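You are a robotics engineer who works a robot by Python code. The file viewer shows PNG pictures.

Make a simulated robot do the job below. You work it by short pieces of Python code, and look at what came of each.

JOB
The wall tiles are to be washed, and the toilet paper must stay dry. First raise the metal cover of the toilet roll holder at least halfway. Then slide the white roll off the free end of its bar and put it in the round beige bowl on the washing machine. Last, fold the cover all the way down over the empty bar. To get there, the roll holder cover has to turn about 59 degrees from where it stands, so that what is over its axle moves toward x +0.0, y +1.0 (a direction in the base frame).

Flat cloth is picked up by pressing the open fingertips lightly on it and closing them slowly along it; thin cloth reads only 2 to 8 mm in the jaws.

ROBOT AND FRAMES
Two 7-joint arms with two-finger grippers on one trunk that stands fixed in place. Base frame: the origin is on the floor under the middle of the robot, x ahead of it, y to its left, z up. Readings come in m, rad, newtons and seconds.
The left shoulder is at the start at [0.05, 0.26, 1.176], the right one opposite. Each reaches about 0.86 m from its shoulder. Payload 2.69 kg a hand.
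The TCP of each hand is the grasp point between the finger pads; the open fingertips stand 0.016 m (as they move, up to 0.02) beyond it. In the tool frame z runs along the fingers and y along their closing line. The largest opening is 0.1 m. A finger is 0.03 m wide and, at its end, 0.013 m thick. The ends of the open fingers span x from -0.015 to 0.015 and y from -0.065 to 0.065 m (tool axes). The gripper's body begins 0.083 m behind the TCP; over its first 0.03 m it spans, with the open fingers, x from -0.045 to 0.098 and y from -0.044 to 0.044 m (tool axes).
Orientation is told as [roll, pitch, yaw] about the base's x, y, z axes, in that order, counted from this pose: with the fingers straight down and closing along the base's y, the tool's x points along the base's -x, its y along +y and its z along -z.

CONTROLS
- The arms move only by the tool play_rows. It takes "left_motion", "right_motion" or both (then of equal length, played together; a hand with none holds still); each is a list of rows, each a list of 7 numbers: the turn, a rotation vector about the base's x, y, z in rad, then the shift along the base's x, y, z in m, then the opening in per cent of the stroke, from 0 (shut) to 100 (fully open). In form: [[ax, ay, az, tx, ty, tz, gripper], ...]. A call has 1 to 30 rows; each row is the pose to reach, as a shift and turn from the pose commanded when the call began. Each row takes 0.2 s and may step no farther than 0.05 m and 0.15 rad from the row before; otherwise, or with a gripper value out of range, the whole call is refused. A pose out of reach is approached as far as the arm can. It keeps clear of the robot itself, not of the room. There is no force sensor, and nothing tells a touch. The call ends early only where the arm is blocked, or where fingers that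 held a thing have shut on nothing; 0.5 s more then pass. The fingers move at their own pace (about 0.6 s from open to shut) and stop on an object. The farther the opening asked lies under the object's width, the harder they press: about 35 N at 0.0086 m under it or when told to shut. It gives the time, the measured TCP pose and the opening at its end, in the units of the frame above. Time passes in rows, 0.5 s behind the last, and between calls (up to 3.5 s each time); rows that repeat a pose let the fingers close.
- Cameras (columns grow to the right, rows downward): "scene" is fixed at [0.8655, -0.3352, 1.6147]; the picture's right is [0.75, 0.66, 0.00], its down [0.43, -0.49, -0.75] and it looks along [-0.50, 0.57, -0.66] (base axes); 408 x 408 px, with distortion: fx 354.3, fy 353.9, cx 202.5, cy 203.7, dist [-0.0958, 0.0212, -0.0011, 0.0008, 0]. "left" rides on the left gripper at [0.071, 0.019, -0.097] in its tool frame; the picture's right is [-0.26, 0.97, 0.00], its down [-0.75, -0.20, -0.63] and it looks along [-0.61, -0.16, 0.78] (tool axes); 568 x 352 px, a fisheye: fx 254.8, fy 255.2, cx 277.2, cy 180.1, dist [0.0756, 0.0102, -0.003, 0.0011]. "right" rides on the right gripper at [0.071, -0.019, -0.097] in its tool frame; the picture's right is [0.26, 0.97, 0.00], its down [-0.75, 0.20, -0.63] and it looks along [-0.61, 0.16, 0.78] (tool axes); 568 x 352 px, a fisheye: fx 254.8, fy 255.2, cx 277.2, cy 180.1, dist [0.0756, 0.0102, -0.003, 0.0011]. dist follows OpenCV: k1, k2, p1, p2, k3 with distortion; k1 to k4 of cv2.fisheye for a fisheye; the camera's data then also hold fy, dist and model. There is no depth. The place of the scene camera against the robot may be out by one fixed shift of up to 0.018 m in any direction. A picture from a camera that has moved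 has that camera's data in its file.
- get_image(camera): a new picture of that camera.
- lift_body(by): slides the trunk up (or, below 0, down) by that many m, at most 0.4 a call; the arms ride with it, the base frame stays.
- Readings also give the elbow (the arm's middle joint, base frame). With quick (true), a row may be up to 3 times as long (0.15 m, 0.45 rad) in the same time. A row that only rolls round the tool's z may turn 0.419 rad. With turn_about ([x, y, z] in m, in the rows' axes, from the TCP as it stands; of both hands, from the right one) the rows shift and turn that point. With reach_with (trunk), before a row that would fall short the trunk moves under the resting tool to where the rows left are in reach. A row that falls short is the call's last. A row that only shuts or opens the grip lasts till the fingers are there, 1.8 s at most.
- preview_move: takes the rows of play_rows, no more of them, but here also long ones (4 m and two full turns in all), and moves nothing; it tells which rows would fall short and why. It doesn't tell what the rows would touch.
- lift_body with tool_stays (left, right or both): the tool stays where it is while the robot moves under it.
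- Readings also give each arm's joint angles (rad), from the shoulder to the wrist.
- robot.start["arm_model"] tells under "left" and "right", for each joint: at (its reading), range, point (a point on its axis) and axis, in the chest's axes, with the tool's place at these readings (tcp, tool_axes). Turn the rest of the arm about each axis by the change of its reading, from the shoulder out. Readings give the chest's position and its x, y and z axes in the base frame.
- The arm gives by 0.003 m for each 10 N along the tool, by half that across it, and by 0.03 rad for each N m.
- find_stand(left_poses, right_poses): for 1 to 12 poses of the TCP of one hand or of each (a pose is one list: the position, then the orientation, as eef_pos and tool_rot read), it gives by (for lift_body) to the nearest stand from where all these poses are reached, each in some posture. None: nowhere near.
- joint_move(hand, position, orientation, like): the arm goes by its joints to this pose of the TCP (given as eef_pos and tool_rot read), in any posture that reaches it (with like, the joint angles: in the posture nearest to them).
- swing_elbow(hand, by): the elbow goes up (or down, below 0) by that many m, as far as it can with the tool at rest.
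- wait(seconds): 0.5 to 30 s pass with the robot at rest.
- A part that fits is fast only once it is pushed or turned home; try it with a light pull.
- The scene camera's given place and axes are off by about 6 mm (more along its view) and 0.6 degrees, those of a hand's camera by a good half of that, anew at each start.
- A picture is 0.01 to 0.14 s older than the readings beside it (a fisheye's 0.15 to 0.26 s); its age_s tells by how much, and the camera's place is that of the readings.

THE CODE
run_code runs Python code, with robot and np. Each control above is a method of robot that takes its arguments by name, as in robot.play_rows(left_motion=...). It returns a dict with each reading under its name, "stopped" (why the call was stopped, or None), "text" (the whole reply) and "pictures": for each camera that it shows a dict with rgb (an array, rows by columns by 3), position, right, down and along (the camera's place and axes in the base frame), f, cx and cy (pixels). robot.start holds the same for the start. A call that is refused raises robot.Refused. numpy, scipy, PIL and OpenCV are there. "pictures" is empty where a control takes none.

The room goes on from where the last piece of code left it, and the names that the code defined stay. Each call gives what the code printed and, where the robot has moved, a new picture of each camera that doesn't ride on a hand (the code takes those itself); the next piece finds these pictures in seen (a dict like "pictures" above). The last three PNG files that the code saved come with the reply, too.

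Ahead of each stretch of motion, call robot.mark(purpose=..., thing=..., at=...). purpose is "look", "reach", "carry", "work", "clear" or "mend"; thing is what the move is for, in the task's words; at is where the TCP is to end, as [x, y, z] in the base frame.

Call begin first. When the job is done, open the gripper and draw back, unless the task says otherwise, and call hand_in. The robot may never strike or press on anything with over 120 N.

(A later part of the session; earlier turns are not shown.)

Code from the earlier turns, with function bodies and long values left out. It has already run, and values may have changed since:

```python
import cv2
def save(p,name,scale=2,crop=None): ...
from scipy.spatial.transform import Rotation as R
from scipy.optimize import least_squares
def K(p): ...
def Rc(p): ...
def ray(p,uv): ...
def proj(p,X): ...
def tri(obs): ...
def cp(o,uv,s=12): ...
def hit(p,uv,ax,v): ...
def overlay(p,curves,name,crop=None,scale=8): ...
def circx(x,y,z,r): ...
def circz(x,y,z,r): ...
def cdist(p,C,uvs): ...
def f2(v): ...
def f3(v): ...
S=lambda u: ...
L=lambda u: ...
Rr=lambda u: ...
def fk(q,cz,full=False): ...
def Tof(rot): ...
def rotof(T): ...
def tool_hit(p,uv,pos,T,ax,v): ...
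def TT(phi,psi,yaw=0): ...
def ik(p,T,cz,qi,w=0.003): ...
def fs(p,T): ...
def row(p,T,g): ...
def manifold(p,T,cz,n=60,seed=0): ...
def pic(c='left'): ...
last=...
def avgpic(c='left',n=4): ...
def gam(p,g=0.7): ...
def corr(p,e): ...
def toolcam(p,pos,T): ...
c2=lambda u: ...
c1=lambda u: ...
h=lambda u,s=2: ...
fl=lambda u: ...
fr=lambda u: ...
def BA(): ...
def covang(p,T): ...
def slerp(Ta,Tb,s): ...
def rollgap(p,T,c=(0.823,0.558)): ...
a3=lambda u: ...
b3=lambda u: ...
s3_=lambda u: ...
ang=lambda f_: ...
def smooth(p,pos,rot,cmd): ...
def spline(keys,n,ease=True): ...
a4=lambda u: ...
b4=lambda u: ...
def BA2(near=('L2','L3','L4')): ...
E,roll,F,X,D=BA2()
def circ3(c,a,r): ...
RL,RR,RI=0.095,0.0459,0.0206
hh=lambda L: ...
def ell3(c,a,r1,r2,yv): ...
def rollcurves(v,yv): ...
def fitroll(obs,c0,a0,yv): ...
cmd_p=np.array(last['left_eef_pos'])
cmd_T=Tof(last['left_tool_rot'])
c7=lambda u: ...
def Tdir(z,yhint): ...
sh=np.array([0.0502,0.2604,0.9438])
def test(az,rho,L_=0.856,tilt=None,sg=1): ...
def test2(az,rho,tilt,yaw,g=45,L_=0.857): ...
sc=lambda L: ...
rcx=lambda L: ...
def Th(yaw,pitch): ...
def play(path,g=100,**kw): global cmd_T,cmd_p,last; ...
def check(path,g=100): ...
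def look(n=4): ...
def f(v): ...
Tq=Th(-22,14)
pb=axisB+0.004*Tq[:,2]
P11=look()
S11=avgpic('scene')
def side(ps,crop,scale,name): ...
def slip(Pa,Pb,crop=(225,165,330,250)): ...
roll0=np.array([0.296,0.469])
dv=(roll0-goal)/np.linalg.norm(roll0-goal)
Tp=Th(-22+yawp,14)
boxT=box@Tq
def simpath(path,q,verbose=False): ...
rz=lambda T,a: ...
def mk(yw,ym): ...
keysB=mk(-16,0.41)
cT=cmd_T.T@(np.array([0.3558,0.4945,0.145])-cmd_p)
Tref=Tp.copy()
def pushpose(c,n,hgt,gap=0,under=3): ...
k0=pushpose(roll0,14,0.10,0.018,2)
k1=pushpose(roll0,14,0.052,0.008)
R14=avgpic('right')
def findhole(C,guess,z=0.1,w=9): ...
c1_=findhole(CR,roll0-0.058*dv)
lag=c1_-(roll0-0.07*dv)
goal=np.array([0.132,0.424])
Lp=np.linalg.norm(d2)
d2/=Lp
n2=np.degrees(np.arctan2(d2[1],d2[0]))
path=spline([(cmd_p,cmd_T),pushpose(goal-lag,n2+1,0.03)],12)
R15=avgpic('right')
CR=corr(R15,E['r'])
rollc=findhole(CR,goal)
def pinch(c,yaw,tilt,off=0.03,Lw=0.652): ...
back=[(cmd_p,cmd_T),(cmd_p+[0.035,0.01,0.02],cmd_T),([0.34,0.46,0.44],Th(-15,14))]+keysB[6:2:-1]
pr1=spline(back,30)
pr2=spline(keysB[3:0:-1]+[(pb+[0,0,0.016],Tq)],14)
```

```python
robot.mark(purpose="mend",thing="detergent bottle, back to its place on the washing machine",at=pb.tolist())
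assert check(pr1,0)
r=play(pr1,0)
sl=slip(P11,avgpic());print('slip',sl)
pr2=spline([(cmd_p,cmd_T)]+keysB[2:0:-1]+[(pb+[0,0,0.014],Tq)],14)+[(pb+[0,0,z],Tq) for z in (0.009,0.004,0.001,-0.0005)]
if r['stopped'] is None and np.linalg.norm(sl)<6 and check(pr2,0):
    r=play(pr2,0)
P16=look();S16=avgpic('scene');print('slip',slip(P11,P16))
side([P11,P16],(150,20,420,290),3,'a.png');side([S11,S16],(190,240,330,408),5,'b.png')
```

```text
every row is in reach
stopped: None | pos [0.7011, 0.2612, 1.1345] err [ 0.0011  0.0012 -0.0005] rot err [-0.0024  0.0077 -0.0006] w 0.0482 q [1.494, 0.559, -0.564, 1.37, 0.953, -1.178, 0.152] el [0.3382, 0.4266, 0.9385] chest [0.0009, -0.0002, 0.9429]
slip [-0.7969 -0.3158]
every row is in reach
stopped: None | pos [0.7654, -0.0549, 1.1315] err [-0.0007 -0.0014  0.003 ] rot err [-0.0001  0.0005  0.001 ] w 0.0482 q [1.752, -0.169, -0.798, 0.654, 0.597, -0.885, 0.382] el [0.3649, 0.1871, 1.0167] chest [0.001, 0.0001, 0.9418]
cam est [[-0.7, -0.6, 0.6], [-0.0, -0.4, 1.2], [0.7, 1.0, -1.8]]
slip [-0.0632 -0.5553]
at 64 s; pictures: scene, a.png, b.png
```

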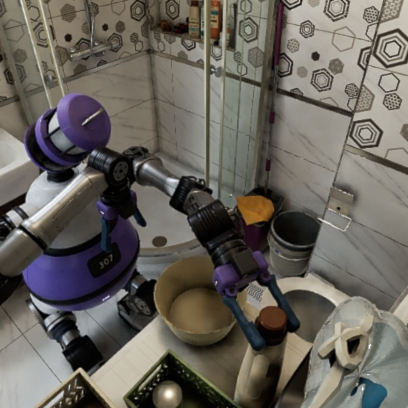

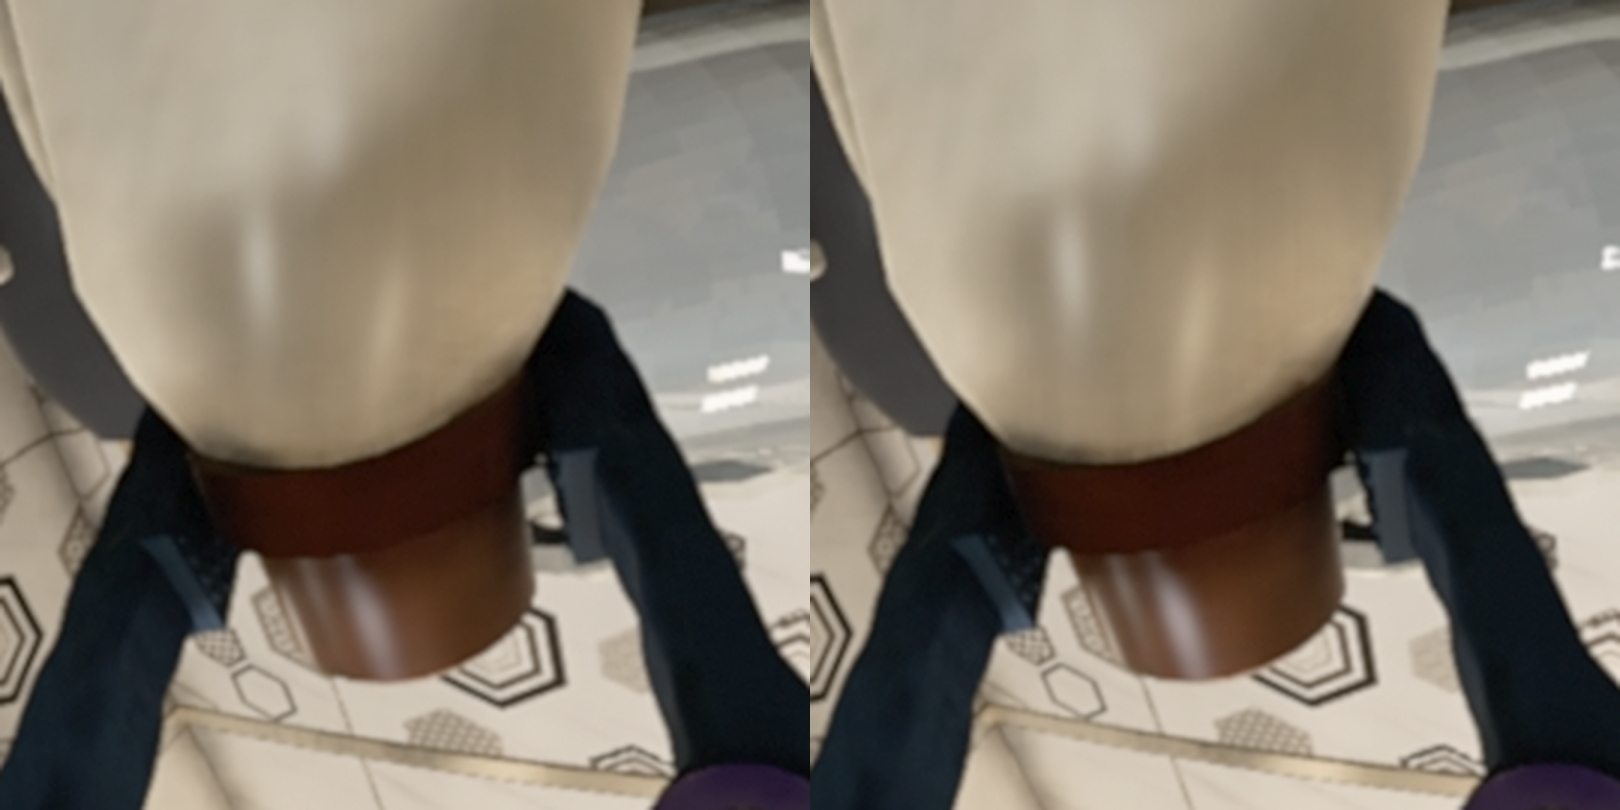

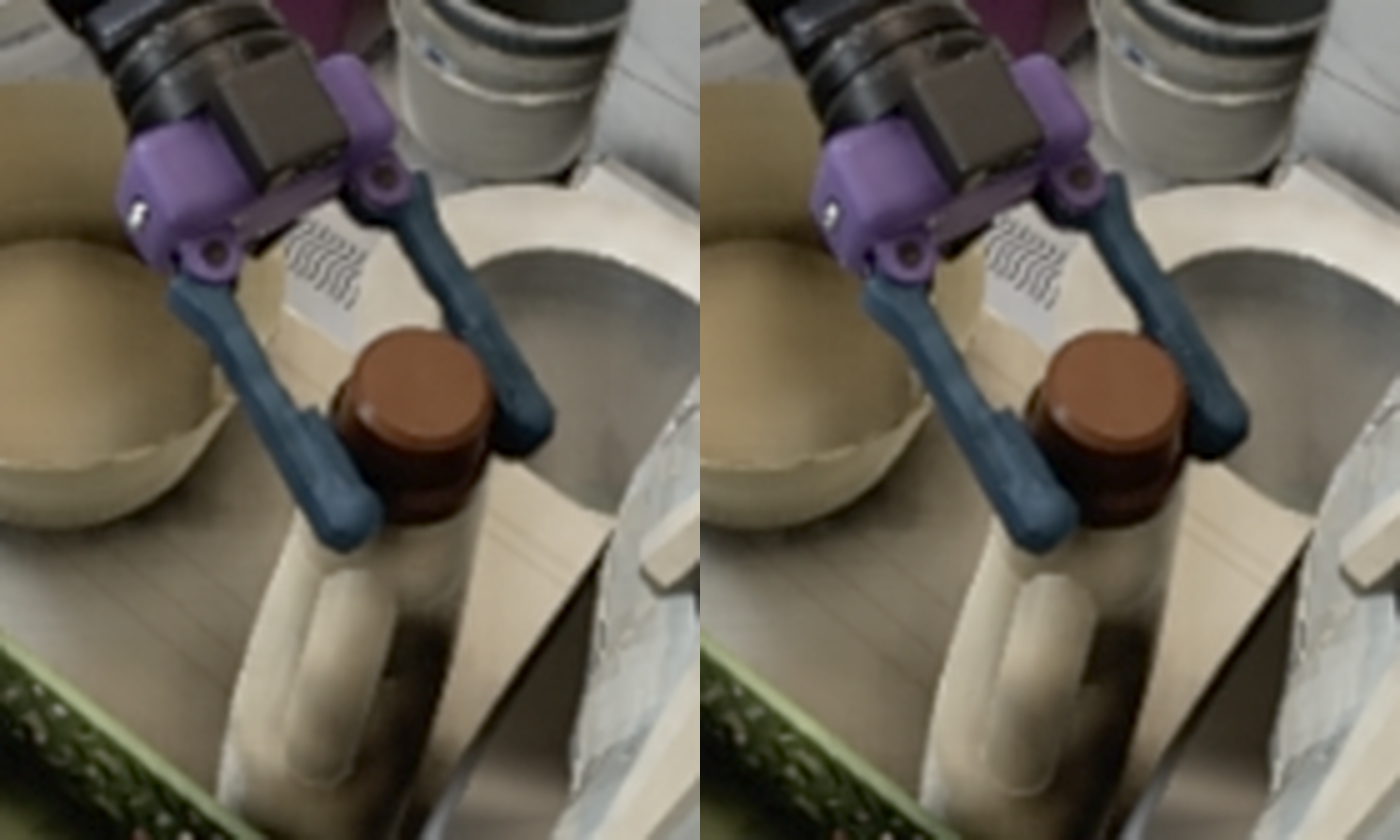

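```python
pP,TP=pinch(rollc,22,8)
hov=pP+[0.012,0.02,0.075]
def Tv(yaw,tilt,taz):
    u=np.array([np.cos(np.radians(taz)),np.sin(np.radians(taz)),0])
    return Tdir(u*np.sin(np.radians(tilt))+[0,0,-np.cos(np.radians(tilt))],[np.cos(np.radians(yaw)),np.sin(np.radians(yaw)),0])
rel=pb+[0,0,0.001]
keysA=[(rel,Tq),(rel-0.035*Tq[:,2],Tq),(rel-0.075*Tq[:,2],Tq),([0.61,0.13,1.14],Th(-22,30)),([0.50,0.32,0.98],Th(-25,55)),([0.39,0.42,0.72],Tv(50,18,0)),([0.26,0.47,0.42],Tv(32,10,40)),(hov,TP)]
pathA=spline(keysA,42)
print(np.round(max(np.linalg.norm(b[0]-a[0]) for a,b in zip(pathA,pathA[1:])),3))
Q,El=simpath(pathA,np.array(last['left_joint angles']),True)
keysC=[(pP,TP),(pP+[0.012,0.02,0.06],TP),([0.25,0.47,0.38],Tv(30,6,50)),([0.39,0.45,0.7],Tv(40,8,20)),([0.49,0.34,0.97],Tv(45,14,0)),([0.52,0.2,1.08],Tv(45,18,-15)),([0.53,0.0,1.08],Tv(45,15,-28)),([0.534,-0.006,0.955],Tv(45,0,-28))]
check(pathA[2::3]+keysC,50)
print([np.round(p+T@[0.098,0.02,-0.097],2).tolist() for p,T in pathA[5:20]])
```

```text
0.045
[ 0.751 -0.047  1.134] [ 1.72 -0.12 -0.8   0.79  0.58 -0.96  0.43] [0.37 0.21 1.  ]
[ 0.733 -0.04   1.139] [ 1.69 -0.07 -0.8   0.93  0.57 -1.03  0.47] [0.37 0.22 1.  ]
[ 0.71  -0.032  1.146] [ 1.67 -0.02 -0.8   1.06  0.56 -1.11  0.51] [0.38 0.24 0.99]
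[ 0.692 -0.021  1.148] [ 1.66  0.02 -0.79  1.17  0.58 -1.19  0.53] [0.38 0.25 0.99]
[ 0.676 -0.003  1.148] [ 1.65  0.07 -0.78  1.25  0.62 -1.27  0.53] [0.38 0.27 0.99]
[0.661 0.019 1.147] [ 1.65  0.12 -0.75  1.32  0.67 -1.36  0.52] [0.38 0.29 0.98]
[0.648 0.047 1.146] [ 1.64  0.18 -0.73  1.39  0.73 -1.43  0.5 ] [0.37 0.31 0.98]
[0.635 0.077 1.144] [ 1.64  0.24 -0.69  1.44  0.79 -1.51  0.48] [0.37 0.33 0.98]
[0.621 0.108 1.142] [ 1.64  0.31 -0.66  1.49  0.86 -1.59  0.45] [0.37 0.35 0.98]
[0.606 0.137 1.139] [ 1.64  0.36 -0.63  1.52  0.92 -1.66  0.43] [0.36 0.37 0.98]
[0.591 0.165 1.13 ] [ 1.62  0.42 -0.6   1.57  0.99 -1.73  0.41] [0.35 0.38 0.98]
[0.575 0.194 1.115] [ 1.59  0.49 -0.56  1.62  1.05 -1.8   0.4 ] [0.35 0.41 0.97]
[0.56  0.223 1.092] [ 1.54  0.56 -0.53  1.68  1.12 -1.85  0.38] [0.33 0.43 0.95]
[0.544 0.252 1.065] [ 1.47  0.64 -0.49  1.74  1.19 -1.89  0.36] [0.32 0.45 0.93]
[0.528 0.279 1.035] [ 1.39  0.72 -0.45  1.8   1.25 -1.92  0.34] [0.3  0.47 0.92]
[0.512 0.304 1.004] [ 1.3   0.8  -0.41  1.85  1.3  -1.94  0.31] [0.28 0.49 0.9 ]
[0.496 0.324 0.973] [ 1.21  0.88 -0.37  1.9   1.35 -1.94  0.28] [0.26 0.51 0.88]
[0.48  0.343 0.941] [ 1.09  0.96 -0.33  1.97  1.38 -1.92  0.23] [0.23 0.53 0.87]
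[0.465 0.36  0.905] [ 0.95  1.06 -0.29  2.03  1.4  -1.87  0.17] [0.2  0.54 0.86]
[0.449 0.375 0.867] [ 0.77  1.15 -0.23  2.09  1.4  -1.79  0.11] [0.16 0.56 0.86]
[0.433 0.389 0.828] [ 0.55  1.25 -0.15  2.14  1.39 -1.69  0.05] [0.12 0.57 0.86]
[0.418 0.402 0.788] [ 0.26  1.29  0.01  2.19  1.34 -1.61 -0.01] [0.09 0.58 0.86]
[0.402 0.413 0.748] [ 0.02  1.25  0.15  2.22  1.24 -1.6  -0.08] [0.07 0.57 0.84]
[0.385 0.423 0.709] [-0.17  1.19  0.24  2.24  1.14 -1.58 -0.16] [0.05 0.57 0.82]
[0.369 0.432 0.67 ] [-0.32  1.13  0.29  2.23  1.05 -1.54 -0.25] [0.03 0.56 0.81]
[0.353 0.441 0.631] [-0.43  1.08  0.29  2.21  0.98 -1.47 -0.34] [0.   0.55 0.8 ]
[0.337 0.449 0.593] [-0.52  1.05  0.27  2.18  0.9  -1.4  -0.41] [-0.01  0.55  0.79]
[0.321 0.457 0.555] [-0.57  1.02  0.22  2.13  0.84 -1.32 -0.47] [-0.02  0.54  0.79]
[0.305 0.463 0.518] [-0.6   1.    0.16  2.08  0.77 -1.24 -0.53] [-0.03  0.54  0.79]
[0.289 0.467 0.482] [-0.6   0.97  0.08  2.01  0.7  -1.18 -0.57] [-0.04  0.53  0.78]
[0.273 0.469 0.447] [-0.6   0.94  0.01  1.94  0.64 -1.12 -0.61] [-0.04  0.53  0.77]
[0.257 0.47  0.414] [-0.58  0.9  -0.06  1.87  0.58 -1.06 -0.65] [-0.05  0.52  0.76]
[0.24  0.469 0.382] [-0.57  0.86 -0.11  1.79  0.53 -1.   -0.68] [-0.05  0.51  0.75]
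[0.224 0.468 0.352] [-0.56  0.81 -0.16  1.71  0.49 -0.94 -0.71] [-0.05  0.5   0.74]
[0.208 0.465 0.323] [-0.54  0.77 -0.21  1.63  0.46 -0.88 -0.74] [-0.06  0.49  0.73]
[0.192 0.462 0.296] [-0.52  0.73 -0.25  1.54  0.42 -0.82 -0.77] [-0.06  0.48  0.72]
[0.177 0.459 0.271] [-0.5   0.69 -0.28  1.45  0.39 -0.76 -0.79] [-0.06  0.46  0.71]
[0.163 0.455 0.248] [-0.48  0.65 -0.31  1.36  0.37 -0.71 -0.82] [-0.06  0.45  0.7 ]
[0.15  0.451 0.228] [-0.45  0.61 -0.34  1.28  0.34 -0.66 -0.84] [-0.05  0.44  0.69]
[0.139 0.448 0.209] [-0.43  0.57 -0.36  1.19  0.32 -0.61 -0.85] [-0.05  0.43  0.68]
[0.128 0.444 0.193] [-0.4   0.54 -0.38  1.11  0.31 -0.56 -0.87] [-0.05  0.42  0.67]
[0.12  0.441 0.179] [-0.38  0.51 -0.39  1.03  0.29 -0.52 -0.88] [-0.04  0.41  0.67]
left hand would fall short: row 15 (row 15: the arm would meet the robot's body; short by 0.005 m and 0.0 rad; another posture of the arm reaches the last pose; with reach_with the robot looks for a place from which the rows are in reach)
[[0.55, 0.08, 1.09], [0.54, 0.11, 1.09], [0.52, 0.14, 1.1], [0.51, 0.18, 1.1], [0.49, 0.21, 1.1], [0.47, 0.24, 1.1], [0.46, 0.27, 1.1], [0.44, 0.3, 1.08], [0.43, 0.33, 1.06], [0.41, 0.35, 1.04], [0.4, 0.38, 1.02], [0.38, 0.4, 1.0], [0.37, 0.42, 0.97], [0.36, 0.44, 0.94], [0.34, 0.45, 0.91]]
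at 64 s; pictures: scene
```

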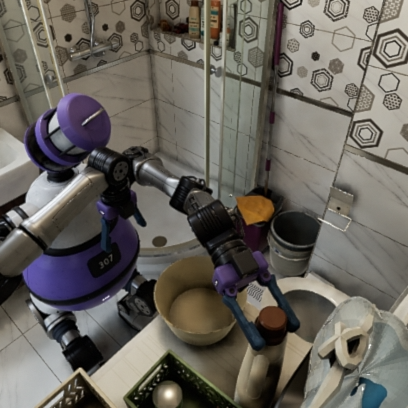

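```python
robot.mark(purpose="mend",thing="white toilet roll on the mat (bottle let go first)",at=hov.tolist())
p1=[(cmd_p,cmd_T)]+pathA[:27];g1=[80]+[80]*6+list(np.linspace(80,48,9))+[48]*12
assert check(p1,60)
r=play(p1,g1)
if r['stopped'] is None and check(pathA[27:],48): r=play(pathA[27:],48)
P17=look();R17=avgpic('right')
save(gam(P17),'a.png',2.5);save(gam(R17),'b.png',9,(350,0,460,80))
```

```text
every row is in reach
stopped: None | pos [0.3386, 0.4481, 0.5948] err [ 0.0014 -0.0012  0.0021] rot err [ 0.0015 -0.0018  0.0004] w 0.0482 q [0.555, 1.644, -1.119, 2.19, 1.058, -0.927, -0.065] el [0.0547, 0.5913, 0.9501] chest [0.0, 0.0001, 0.9393]
every row is in reach
stopped: None | pos [0.1192, 0.44, 0.1802] err [-0.0004 -0.0006  0.0008] rot err [ 0.0039 -0.003   0.0014] w 0.0482 q [0.024, 0.768, -1.412, 1.033, 0.176, -0.407, 0.091] el [0.0586, 0.4748, 0.693] chest [-0.0004, 0.0002, 0.9452]
cam est [[-0.9, -0.1, 0.4], [0.2, -0.3, 0.2], [0.6, 0.4, -0.6]]
at 75 s; pictures: scene, a.png, b.png
```

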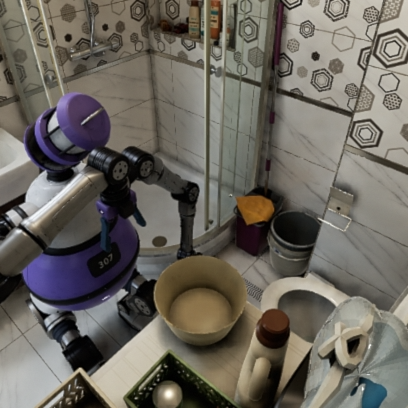

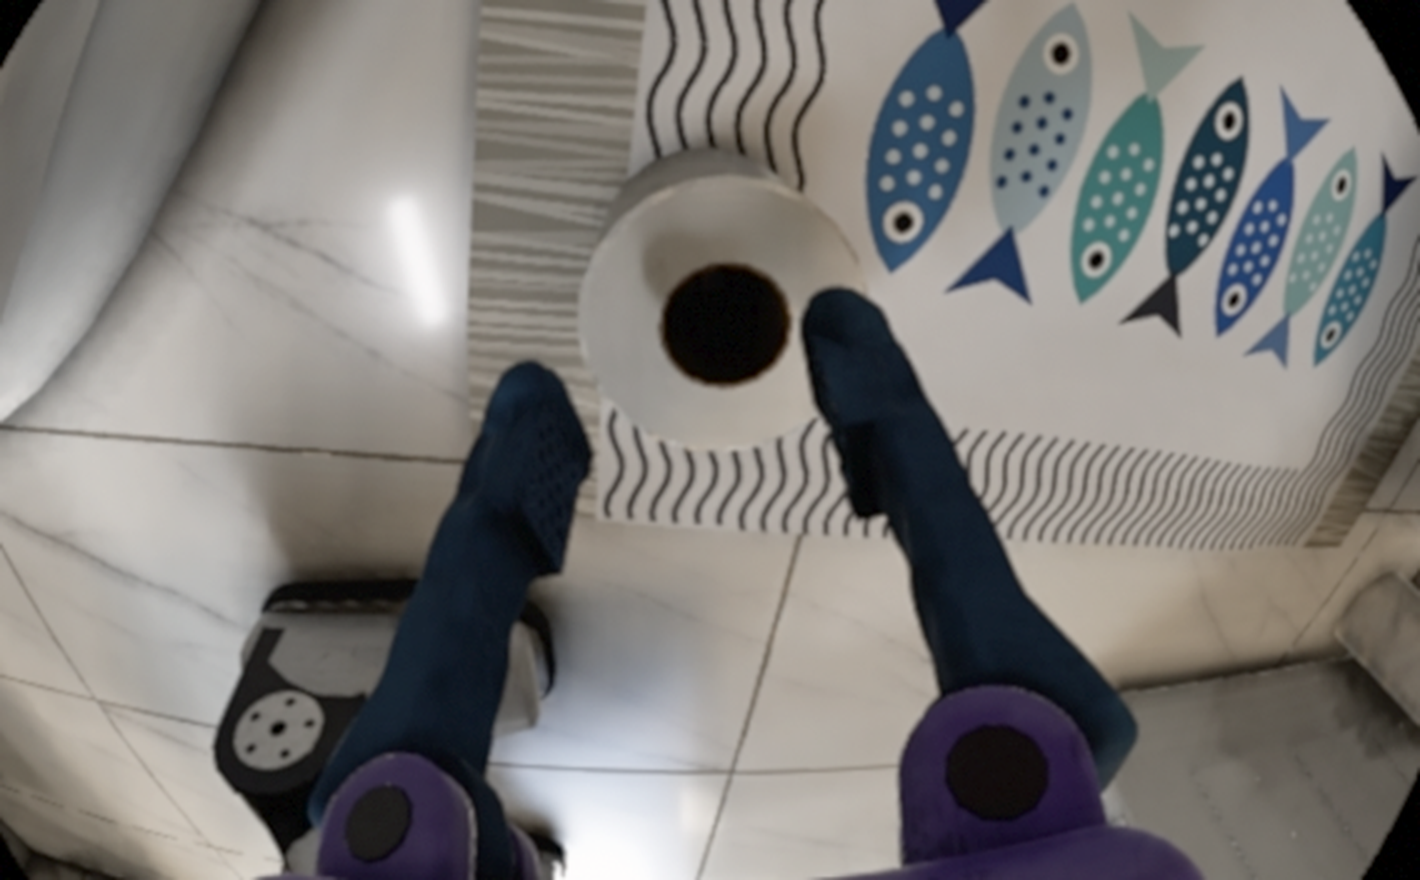

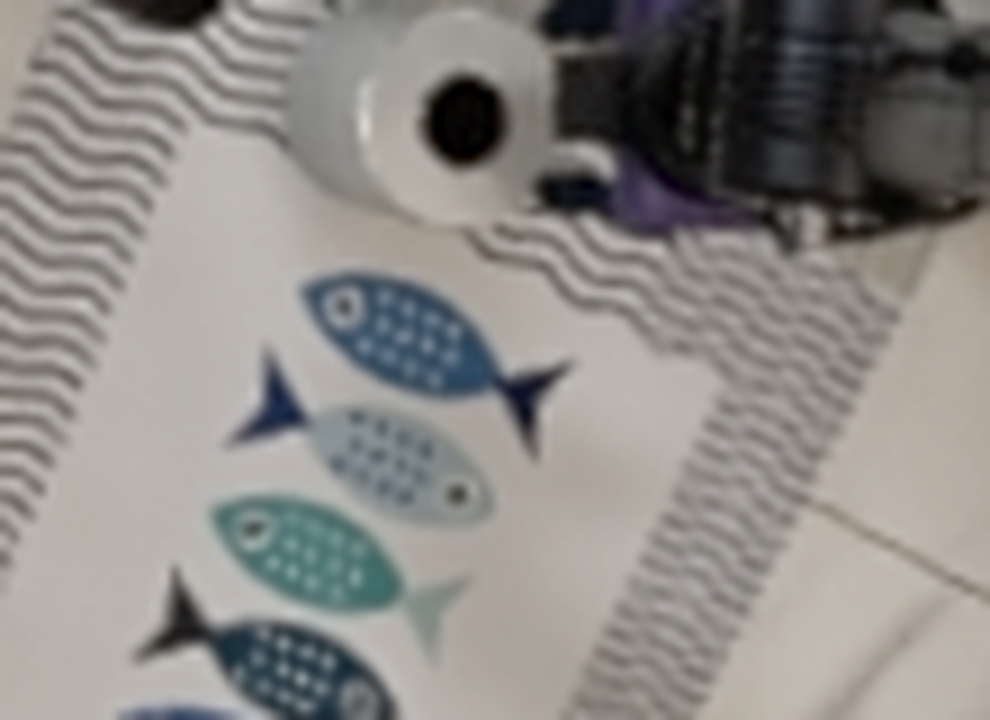

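```python
print(last['text'])
C17=corr(P17,E['l']);CR=corr(R17,E['r'])
def holepts(C,guess,n=24,rmax=45):
    from scipy.ndimage import map_coordinates
    g=np.asarray(C['rgb'])[:,:,2].astype(float);out=[]
    for a in np.linspace(0,2*np.pi,n,endpoint=False):
        r_=np.arange(0,rmax,0.1);v=map_coordinates(g,[guess[1]+r_*np.sin(a),guess[0]+r_*np.cos(a)],order=1)
        i=np.argmax(v>50);hi=v[min(i+35,len(v)-1)]
        if hi<80:continue
        i=np.argmax(v>(hi+v[0])/2);out.append(np.array(guess)+r_[i]*np.array([np.cos(a),np.sin(a)]))
    return out
hp=holepts(C17,(290,129));op=hh([(579,315),(592,255),(640,200),(720,174),(800,195),(855,255),(780,440),(720,451),(650,435),(600,380)])
s=least_squares(lambda v:cdist(C17,circz(*v,RI),hp),[0.135,0.43,0.1],x_scale=0.003);print('hole',s.x,np.abs(s.fun).max())
s=least_squares(lambda v:cdist(C17,circz(*v,RR),op),[0.135,0.43,0.1],x_scale=0.003);print('outer',s.x,np.round(s.fun,1))
hr=proj(CR,np.r_[findhole(CR,goal),0.1])[0];print('tri',tri([(C17,proj(C17,s.x)[0]),(CR,hr)]))
print('fish eye',tri([(C17,h((903,222),2.5)),(CR,cp((350,0),(346,307),9))]),tri([(C17,h((1061,54),2.5)),(CR,cp((350,0),(458,495),9))]))
overlay(gam(C17),[(circz(*s.x,RR),'red'),(circz(*s.x,RI),'red'),(circz(*s.x[:2],s.x[2]-RL,RR),'lime')],'a.png',(180,40,400,240),5)
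```

```text
clock: 74.8
left_eef_pos: [0.1192, 0.44, 0.1802]
left_tool_rot: [0.097, 0.107, -1.185]
left_gripper_width: 0.0482
left_joint angles: [0.024, 0.768, -1.412, 1.033, 0.176, -0.407, 0.091]
left_elbow: [0.0586, 0.4748, 0.693]
right_eef_pos: [0.3086, 0.0012, 0.9871]
right_tool_rot: [0.0, 0.002, 0.001]
right_gripper_width: 0.1
right_joint angles: [2.121, 0.211, -1.342, 1.766, -0.965, 1.765, -1.461]
right_elbow: [0.3266, -0.3095, 1.1165]
left joints allow a turn about the tool's z of: [2.618, -1.92]
trunk travel left (down, up): [-0.001, 0.321]
chest position: [-0.0004, 0.0002, 0.9452]
chest axes: [[1.0, 0.0, 0.0], [0.0, 1.0, 0.0], [0.0, 0.0, 1.0]]
hole [0.1368 0.4337 0.0988] 0.5082196322796038
outer [0.1369 0.4342 0.0972] [0.3 0.7 1.  0.5 0.7 0.8 1.2 0.4 0.4 2.1]
tri (array([0.1368, 0.4355, 0.1004]), [array([ 0.6, -0.1]), array([ 0. , -0.1])])
fish eye (array([0.2266, 0.4598, 0.004 ]), [array([ 0.2, -0.1]), array([-0., -0.])]) (array([0.2861, 0.5514, 0.0042]), [array([ 0.5, -0.4]), array([-0.1, -0.1])])
at 75 s; pictures: a.png
```

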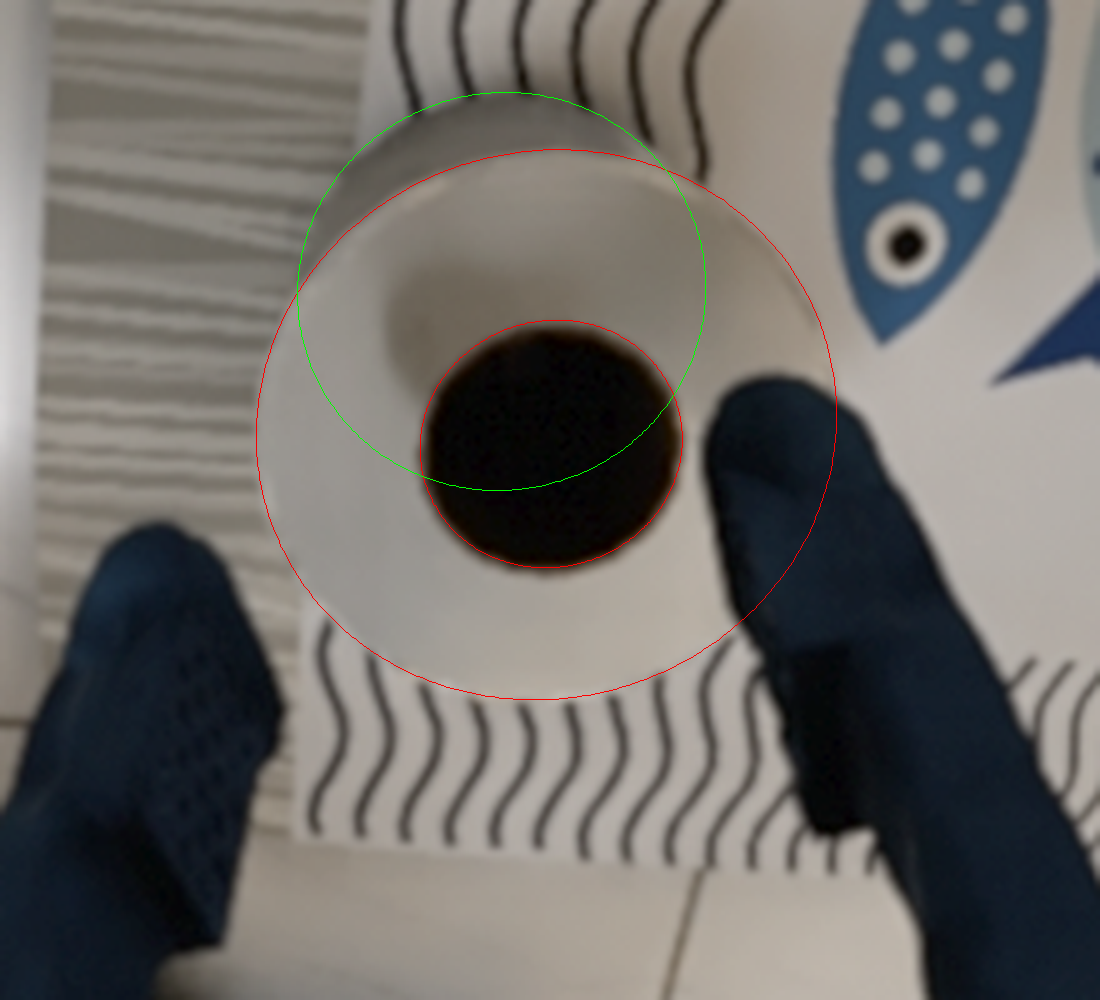

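```python
rollc=np.array([0.1368,0.434])
for yaw in [20,30,40]:
    for tilt in [3,5,7]:
        for Lw in [0.652,0.657]:
            p,T=pinch(rollc-0.008*np.sin(np.radians(tilt))*np.array([0.35,0.93]),yaw,tilt,0.0305,Lw)
            print(yaw,tilt,Lw,p,robot.preview_move(left_motion=[row(p+[0,0,0.025],T,48),row(p,T,48)])['text'][:110])
```

```text
20 3 0.652 [0.108  0.4232 0.1075] every row is in reach
20 3 0.657 [0.108  0.4232 0.1024] left hand would fall short: row 2 (row 2: the arm is stretched; short by 0.005 m and 0.0 rad; no clear posture
20 5 0.652 [0.1079 0.4229 0.1062] every row is in reach
20 5 0.657 [0.1079 0.4229 0.101 ] left hand would fall short: row 2 (row 2: the arm is stretched; short by 0.006 m and 0.0 rad; no clear posture
20 7 0.652 [0.1078 0.4227 0.1052] every row is in reach
20 7 0.657 [0.1078 0.4227 0.1   ] left hand would fall short: row 2 (row 2: the arm is stretched; short by 0.005 m and 0.0 rad; no clear posture
30 3 0.652 [0.1102 0.4184 0.1066] every row is in reach
30 3 0.657 [0.1102 0.4184 0.1014] left hand would fall short: row 2 (row 2: the arm is stretched; short by 0.005 m and 0.0 rad; no clear posture
30 5 0.652 [0.1101 0.4181 0.1053] every row is in reach
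30 5 0.657 [0.1101 0.4181 0.1001] left hand would fall short: row 2 (row 2: the arm is stretched; short by 0.007 m and 0.0 rad; no clear posture
30 7 0.652 [0.11   0.4178 0.1043] every row is in reach
30 7 0.657 [0.11   0.4178 0.0992] left hand would fall short: row 2 (row 2: the arm is stretched; short by 0.005 m and 0.0 rad; no clear posture
40 3 0.652 [0.1133 0.414  0.1059] every row is in reach
40 3 0.657 [0.1133 0.414  0.1007] left hand would fall short: row 2 (row 2: the arm is stretched; short by 0.01 m and 0.0 rad; no clear posture 
40 5 0.652 [0.1132 0.4137 0.1046] every row is in reach
40 5 0.657 [0.1132 0.4137 0.0994] left hand would fall short: row 2 (row 2: the arm is stretched; short by 0.008 m and 0.0 rad; no clear posture
40 7 0.652 [0.1131 0.4135 0.1037] left hand would fall short: row 1, 2 (row 1: the arm would meet the robot's body; short by 0.008 m and 0.052 r
40 7 0.657 [0.1131 0.4135 0.0985] left hand would fall short: row 1, 2 (row 1: the arm would meet the robot's body; short by 0.009 m and 0.052 r
at 75 s; pictures: scene
```

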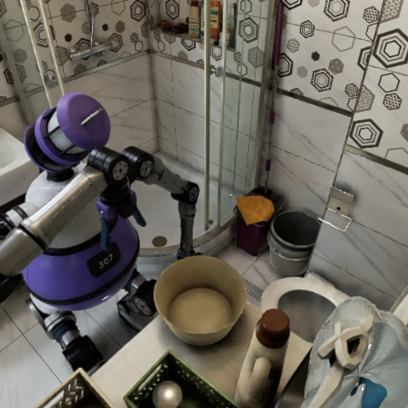

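```python
pP,TP=pinch(rollc-0.0008*np.array([0.35,0.93]),30,6,0.0305,0.653)
path=spline([(cmd_p,cmd_T),(pP+[0,0,0.022],TP)],6)
assert check(path+[(pP,TP)],48)
robot.mark(purpose="mend",thing="white toilet roll, pinched by its wall",at=pP.tolist())
play(path,48)
P18=look();C18=corr(P18,E['l'])
hp=holepts(C18,proj(C18,[*rollc,0.099])[0]+[-8,-12],32,60)
pp=(cmd_p+np.array(last['left_eef_pos']))/2;Tm=Tof(last['left_tool_rot'])
fin=np.array([(0.015,0.024,0.016),(0.015,0.037,0.016),(-0.015,0.037,0.016),(-0.015,0.024,0.016),(0.015,0.024,0.016)])
W=pp+fin@Tm.T;W2=pp+(fin*[1,-1,1])@Tm.T;Wd=W.copy();Wd[:,2]=0.099;Wd2=W2.copy();Wd2[:,2]=0.099
overlay(gam(C18,0.55),[(circz(*rollc,0.098,RR),'red'),(circz(*rollc,0.099,RI),'red'),(W,'yellow'),(W2,'yellow'),(Wd,'lime'),(Wd2,'lime')],'a.png',(170,50,440,280),5)
```

```text
every row is in reach
stopped: None | pos [0.1102, 0.4171, 0.1272] err [ 0.0001 -0.0009  0.0015] rot err [-0.0036  0.0015 -0.0016] w 0.0482 q [0.042, 0.525, -1.431, 0.623, 0.312, -0.208, 0.084] el [0.0677, 0.4067, 0.645] chest [-0.0004, 0.0002, 0.9452]
cam est [[-0.2, -0.1, 0.7], [0.2, -0.4, 0.4], [0.1, 0.5, -1.1]]
at 77 s; pictures: scene, a.png
```

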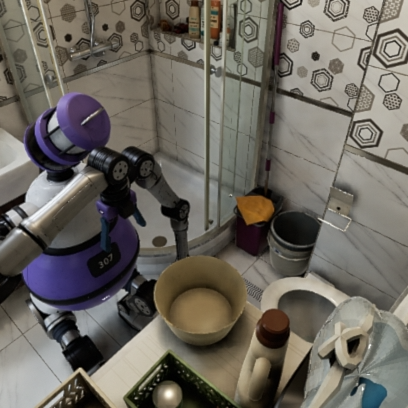

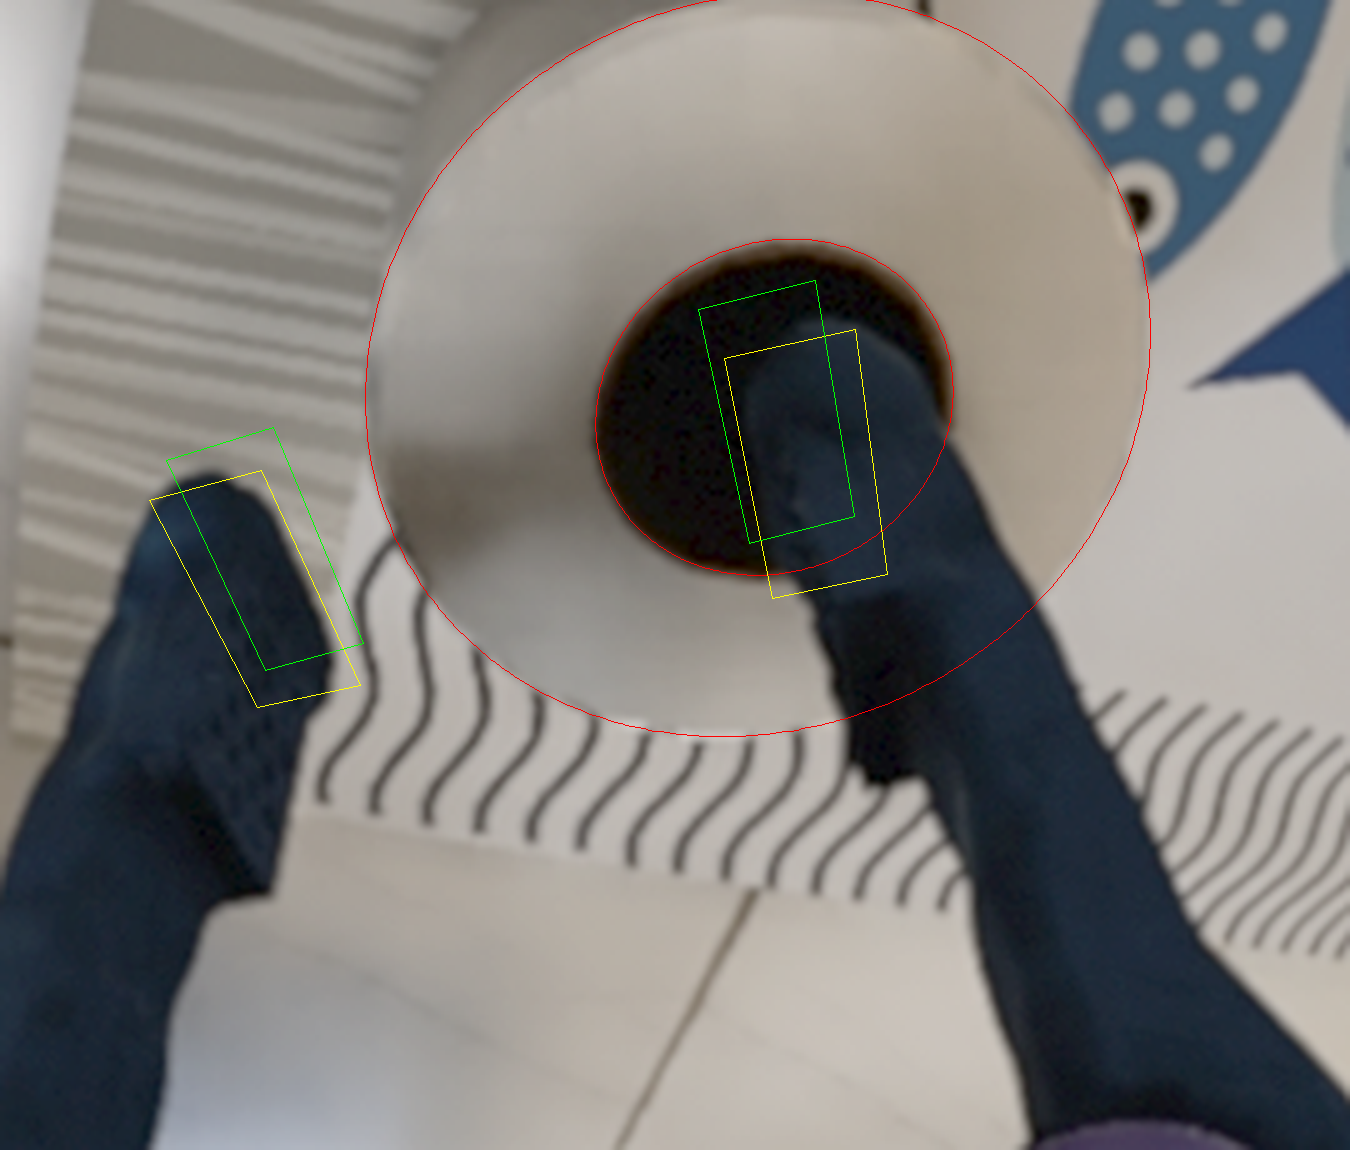

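```python
path=[(pP+[0,0,z],TP) for z in (0.018,0.012,0.007,0.003,0.001,0.0)]
r=play(path,44)
P19=look();C19=corr(P19,E['l'])
overlay(gam(C19,0.55),[(circz(*rollc,0.098,RR),'red'),(circz(*rollc,0.099,RI),'red')],'a.png',(170,50,440,280),4)
if r['left_eef_pos'][2]<0.1075:
    robot.play_rows(left_motion=[[0,0,0,0,0,0,21]]) if False else play([(cmd_p,cmd_T)],21)
    P20=look();C20=corr(P20,E['l'])
    overlay(gam(C20,0.55),[(circz(*rollc,0.098,RR),'red'),(circz(*rollc,0.099,RI),'red')],'b.png',(170,50,440,280),4)
```

```text
stopped: None | pos [0.111, 0.4171, 0.1054] err [ 0.0009 -0.0009  0.0017] rot err [-0.0012 -0.0006  0.0012] w 0.0446 q [0.141, 0.297, -2.159, 0.202, 0.829, 0.03, 0.257] el [0.0856, 0.3387, 0.6232] chest [0.0002, 0.0007, 0.9433]
cam est [[-0.2, 0.1, 0.9], [0.5, -0.5, 0.4], [-0.4, 0.4, -1.3]]
stopped: None | pos [0.1103, 0.4169, 0.106] err [ 0.0002 -0.0011  0.0023] rot err [-0.0008  0.0008 -0.0017] w 0.0265 q [0.14, 0.298, -2.15, 0.204, 0.826, 0.03, 0.25] el [0.0856, 0.3387, 0.6232] chest [0.0002, 0.0007, 0.9433]
cam est [[-0.3, 0.2, 0.1], [0.3, -0.7, 1.1], [0.1, 0.4, -1.2]]
at 80 s; pictures: scene, a.png, b.png
```

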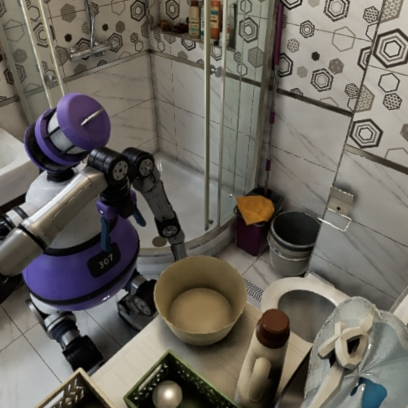

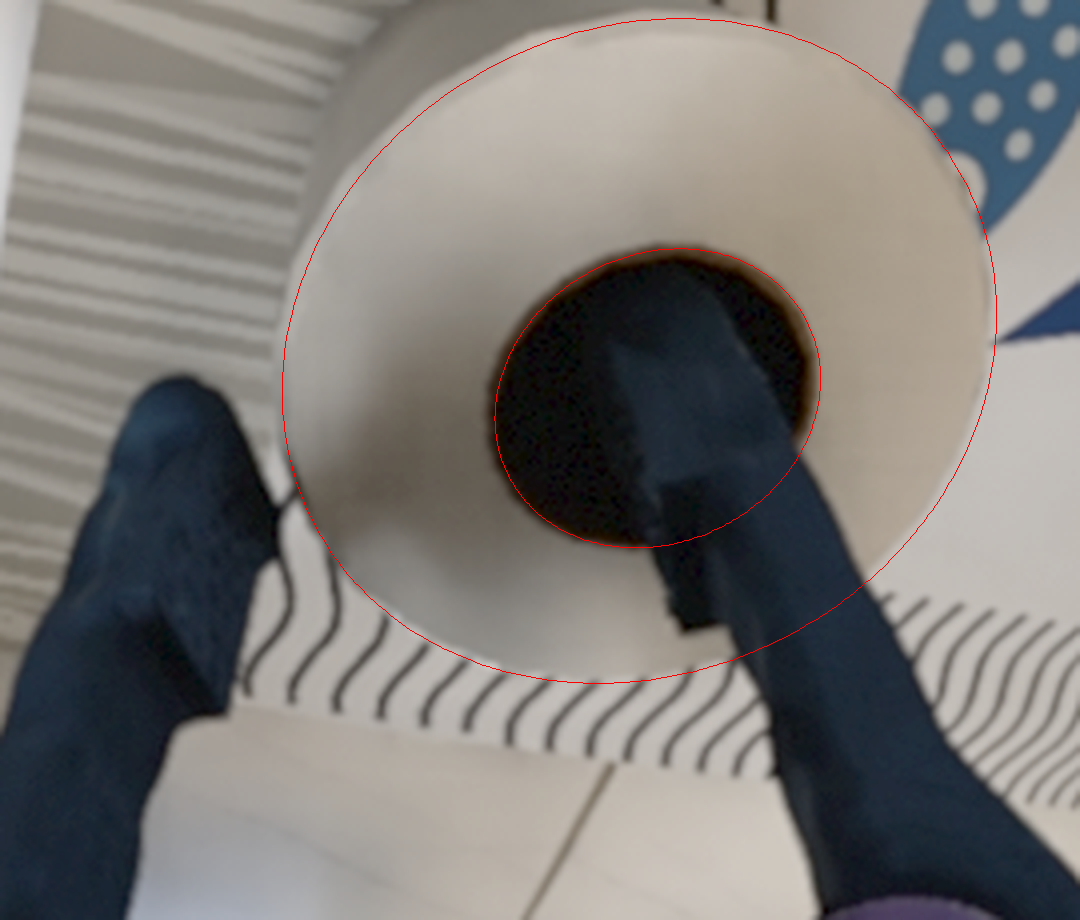

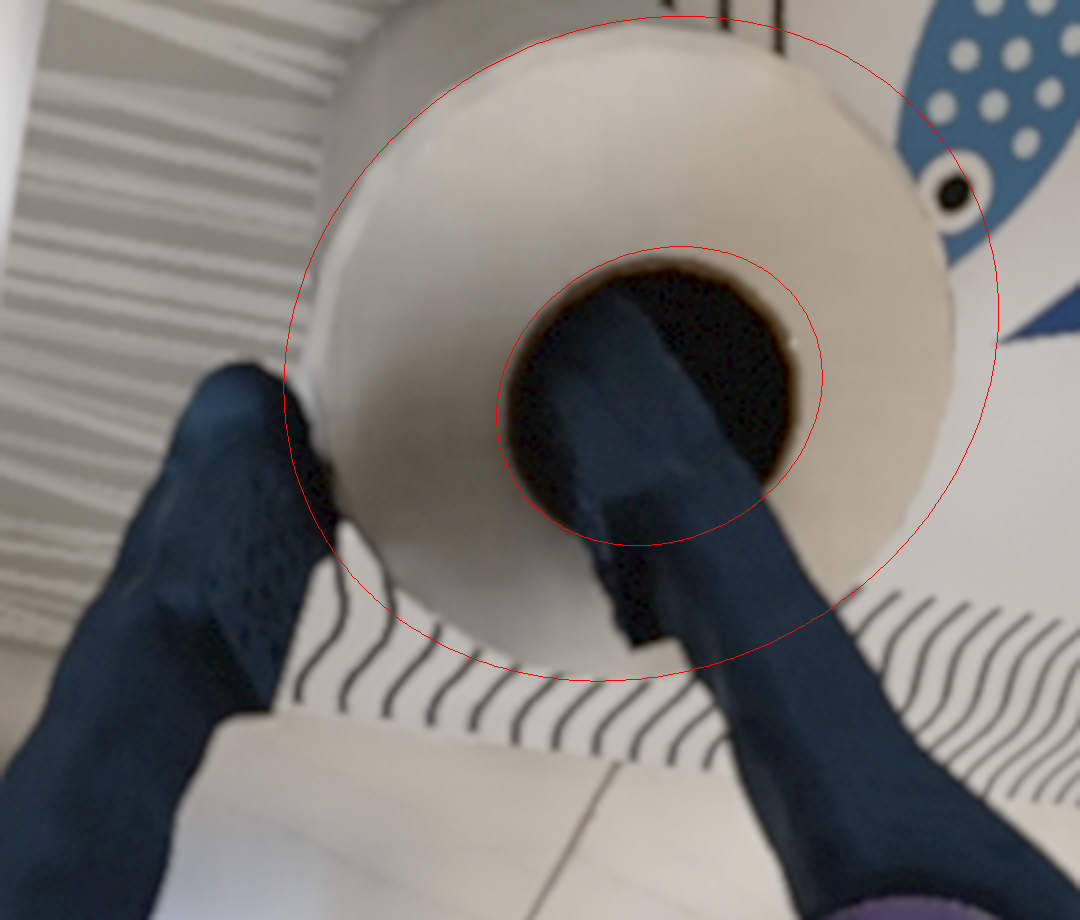

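```python
path=[(pP+[0.1*z,0.25*z,z],TP) for z in (0.004,0.009,0.015,0.021,0.025)]
assert check(path,21)
robot.mark(purpose="mend",thing="white toilet roll, lifted off the mat",at=path[-1][0].tolist())
r=play(path,21);print(r['clock'])
P21=look();print('slip',slip(P20,P21,(310,105,378,150)))
side([P20,P21],(170,30,440,280),3,'a.png');save(gam(avgpic('right')),'b.png',9,(350,0,460,80))
```

```text
every row is in reach
stopped: None | pos [0.1118, 0.4227, 0.1286] err [-0.0008 -0.0016 -0.0001] rot err [-0.0006  0.0044 -0.0015] w 0.0266 q [0.117, 0.546, -1.653, 0.648, 0.251, -0.201, 0.337] el [0.083, 0.4127, 0.6518] chest [0.0002, 0.0007, 0.9435]
82.0
cam est [[-0.8, -1.2, 1.6], [0.0, -0.2, -0.9], [0.8, 1.4, -0.7]]
slip [-0.2234  0.3632]
at 82 s; pictures: scene, a.png, b.png
```

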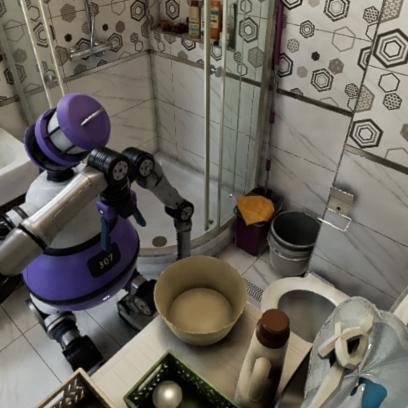

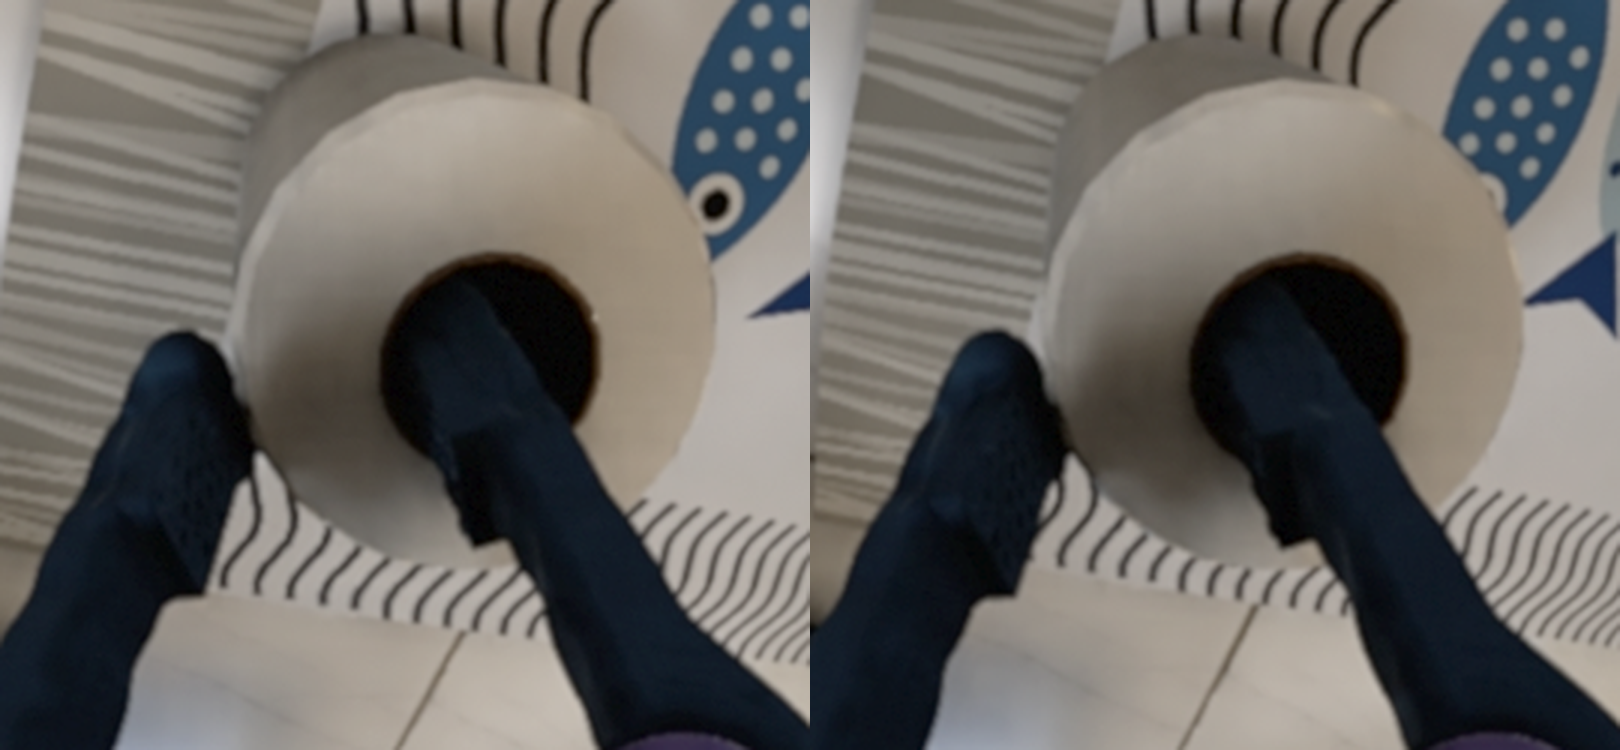

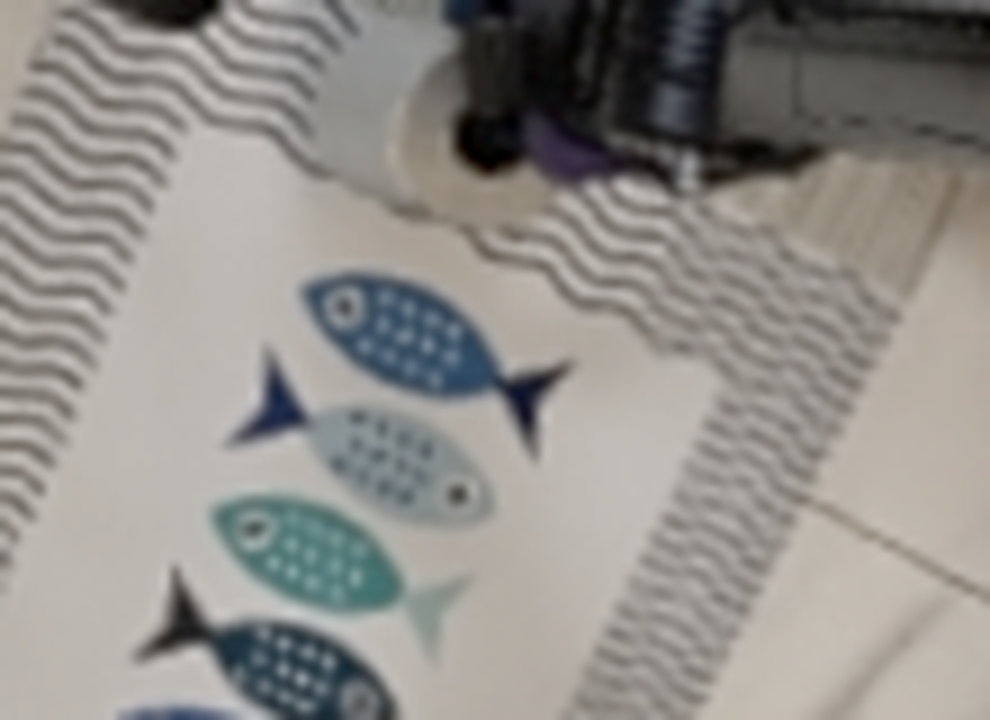

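```python
Rz=lambda a:R.from_euler('z',a,degrees=True).as_matrix()
bowl=np.array([0.5542,0.016])
offT=TP.T@(np.r_[rollc,0.004]-np.array([0.1104,0.4175,0.1052]))   # centre of the roll's base in the tool frame
def place(a,zb): T=Rz(a)@TP;return np.r_[bowl,zb]-T@offT,T
def keysUp(a,start): return [start,([0.24,0.46,0.5],TP),([0.37,0.42,0.76],Rz(a*0.3)@TP),([0.455,0.31,1.0],Rz(a*0.7)@TP),([0.495,0.18,1.085],Rz(a)@TP),place(a,0.985)]
for lift in [0,0.12,0.2]:
    for a in [0,-30,-60]:
        u=np.array([0,0,lift]);path=spline(keysUp(a,(cmd_p+u,cmd_T)),28)+[place(a,0.857)]
        sp=[(p-u,T) for p,T in path];Q,El=simpath(sp,np.array(last['left_joint angles']))
        print(lift,a,'q6 min',Q[:,5].min().round(2),'q4 max',Q[:,3].max().round(2),'dq',np.abs(np.diff(Q,axis=0)).max().round(2),Q[-2].round(2),end=' ');check(sp,21)
```

```text
0 0 q6 min -2.01 q4 max 2.24 dq 0.68 [ 2.33 -0.34 -2.37  0.32  2.65 -2.01 -0.49] every row is in reach
0 -30 q6 min -2.01 q4 max 2.25 dq 0.49 [ 2.25 -0.11 -1.64  0.65  2.   -2.   -0.77] every row is in reach
0 -60 q6 min -2.01 q4 max 2.25 dq 0.45 [ 2.21 -0.01 -1.55  0.77  1.94 -1.97 -1.25] every row is in reach
0.12 0 q6 min -2.01 q4 max 2.11 dq 0.24 [ 1.95 -0.02 -1.43  0.98  1.73 -1.95 -0.02] every row is in reach
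0.12 -30 q6 min -2.01 q4 max 2.11 dq 0.22 [ 1.91  0.07 -1.36  1.12  1.68 -1.94 -0.48] every row is in reach
0.12 -60 q6 min -2.01 q4 max 2.12 dq 0.21 [ 1.86  0.14 -1.29  1.2   1.63 -1.93 -1.  ] every row is in reach
0.2 0 q6 min -1.96 q4 max 2.04 dq 0.2 [ 1.75  0.04 -1.37  1.15  1.57 -1.91  0.07] every row is in reach
0.2 -30 q6 min -1.91 q4 max 2.05 dq 0.2 [ 1.74  0.12 -1.37  1.28  1.57 -1.86 -0.41] every row is in reach
0.2 -60 q6 min -1.86 q4 max 2.06 dq 0.19 [ 1.74  0.2  -1.37  1.35  1.58 -1.81 -0.94] every row is in reach
at 82 s; pictures: scene
```

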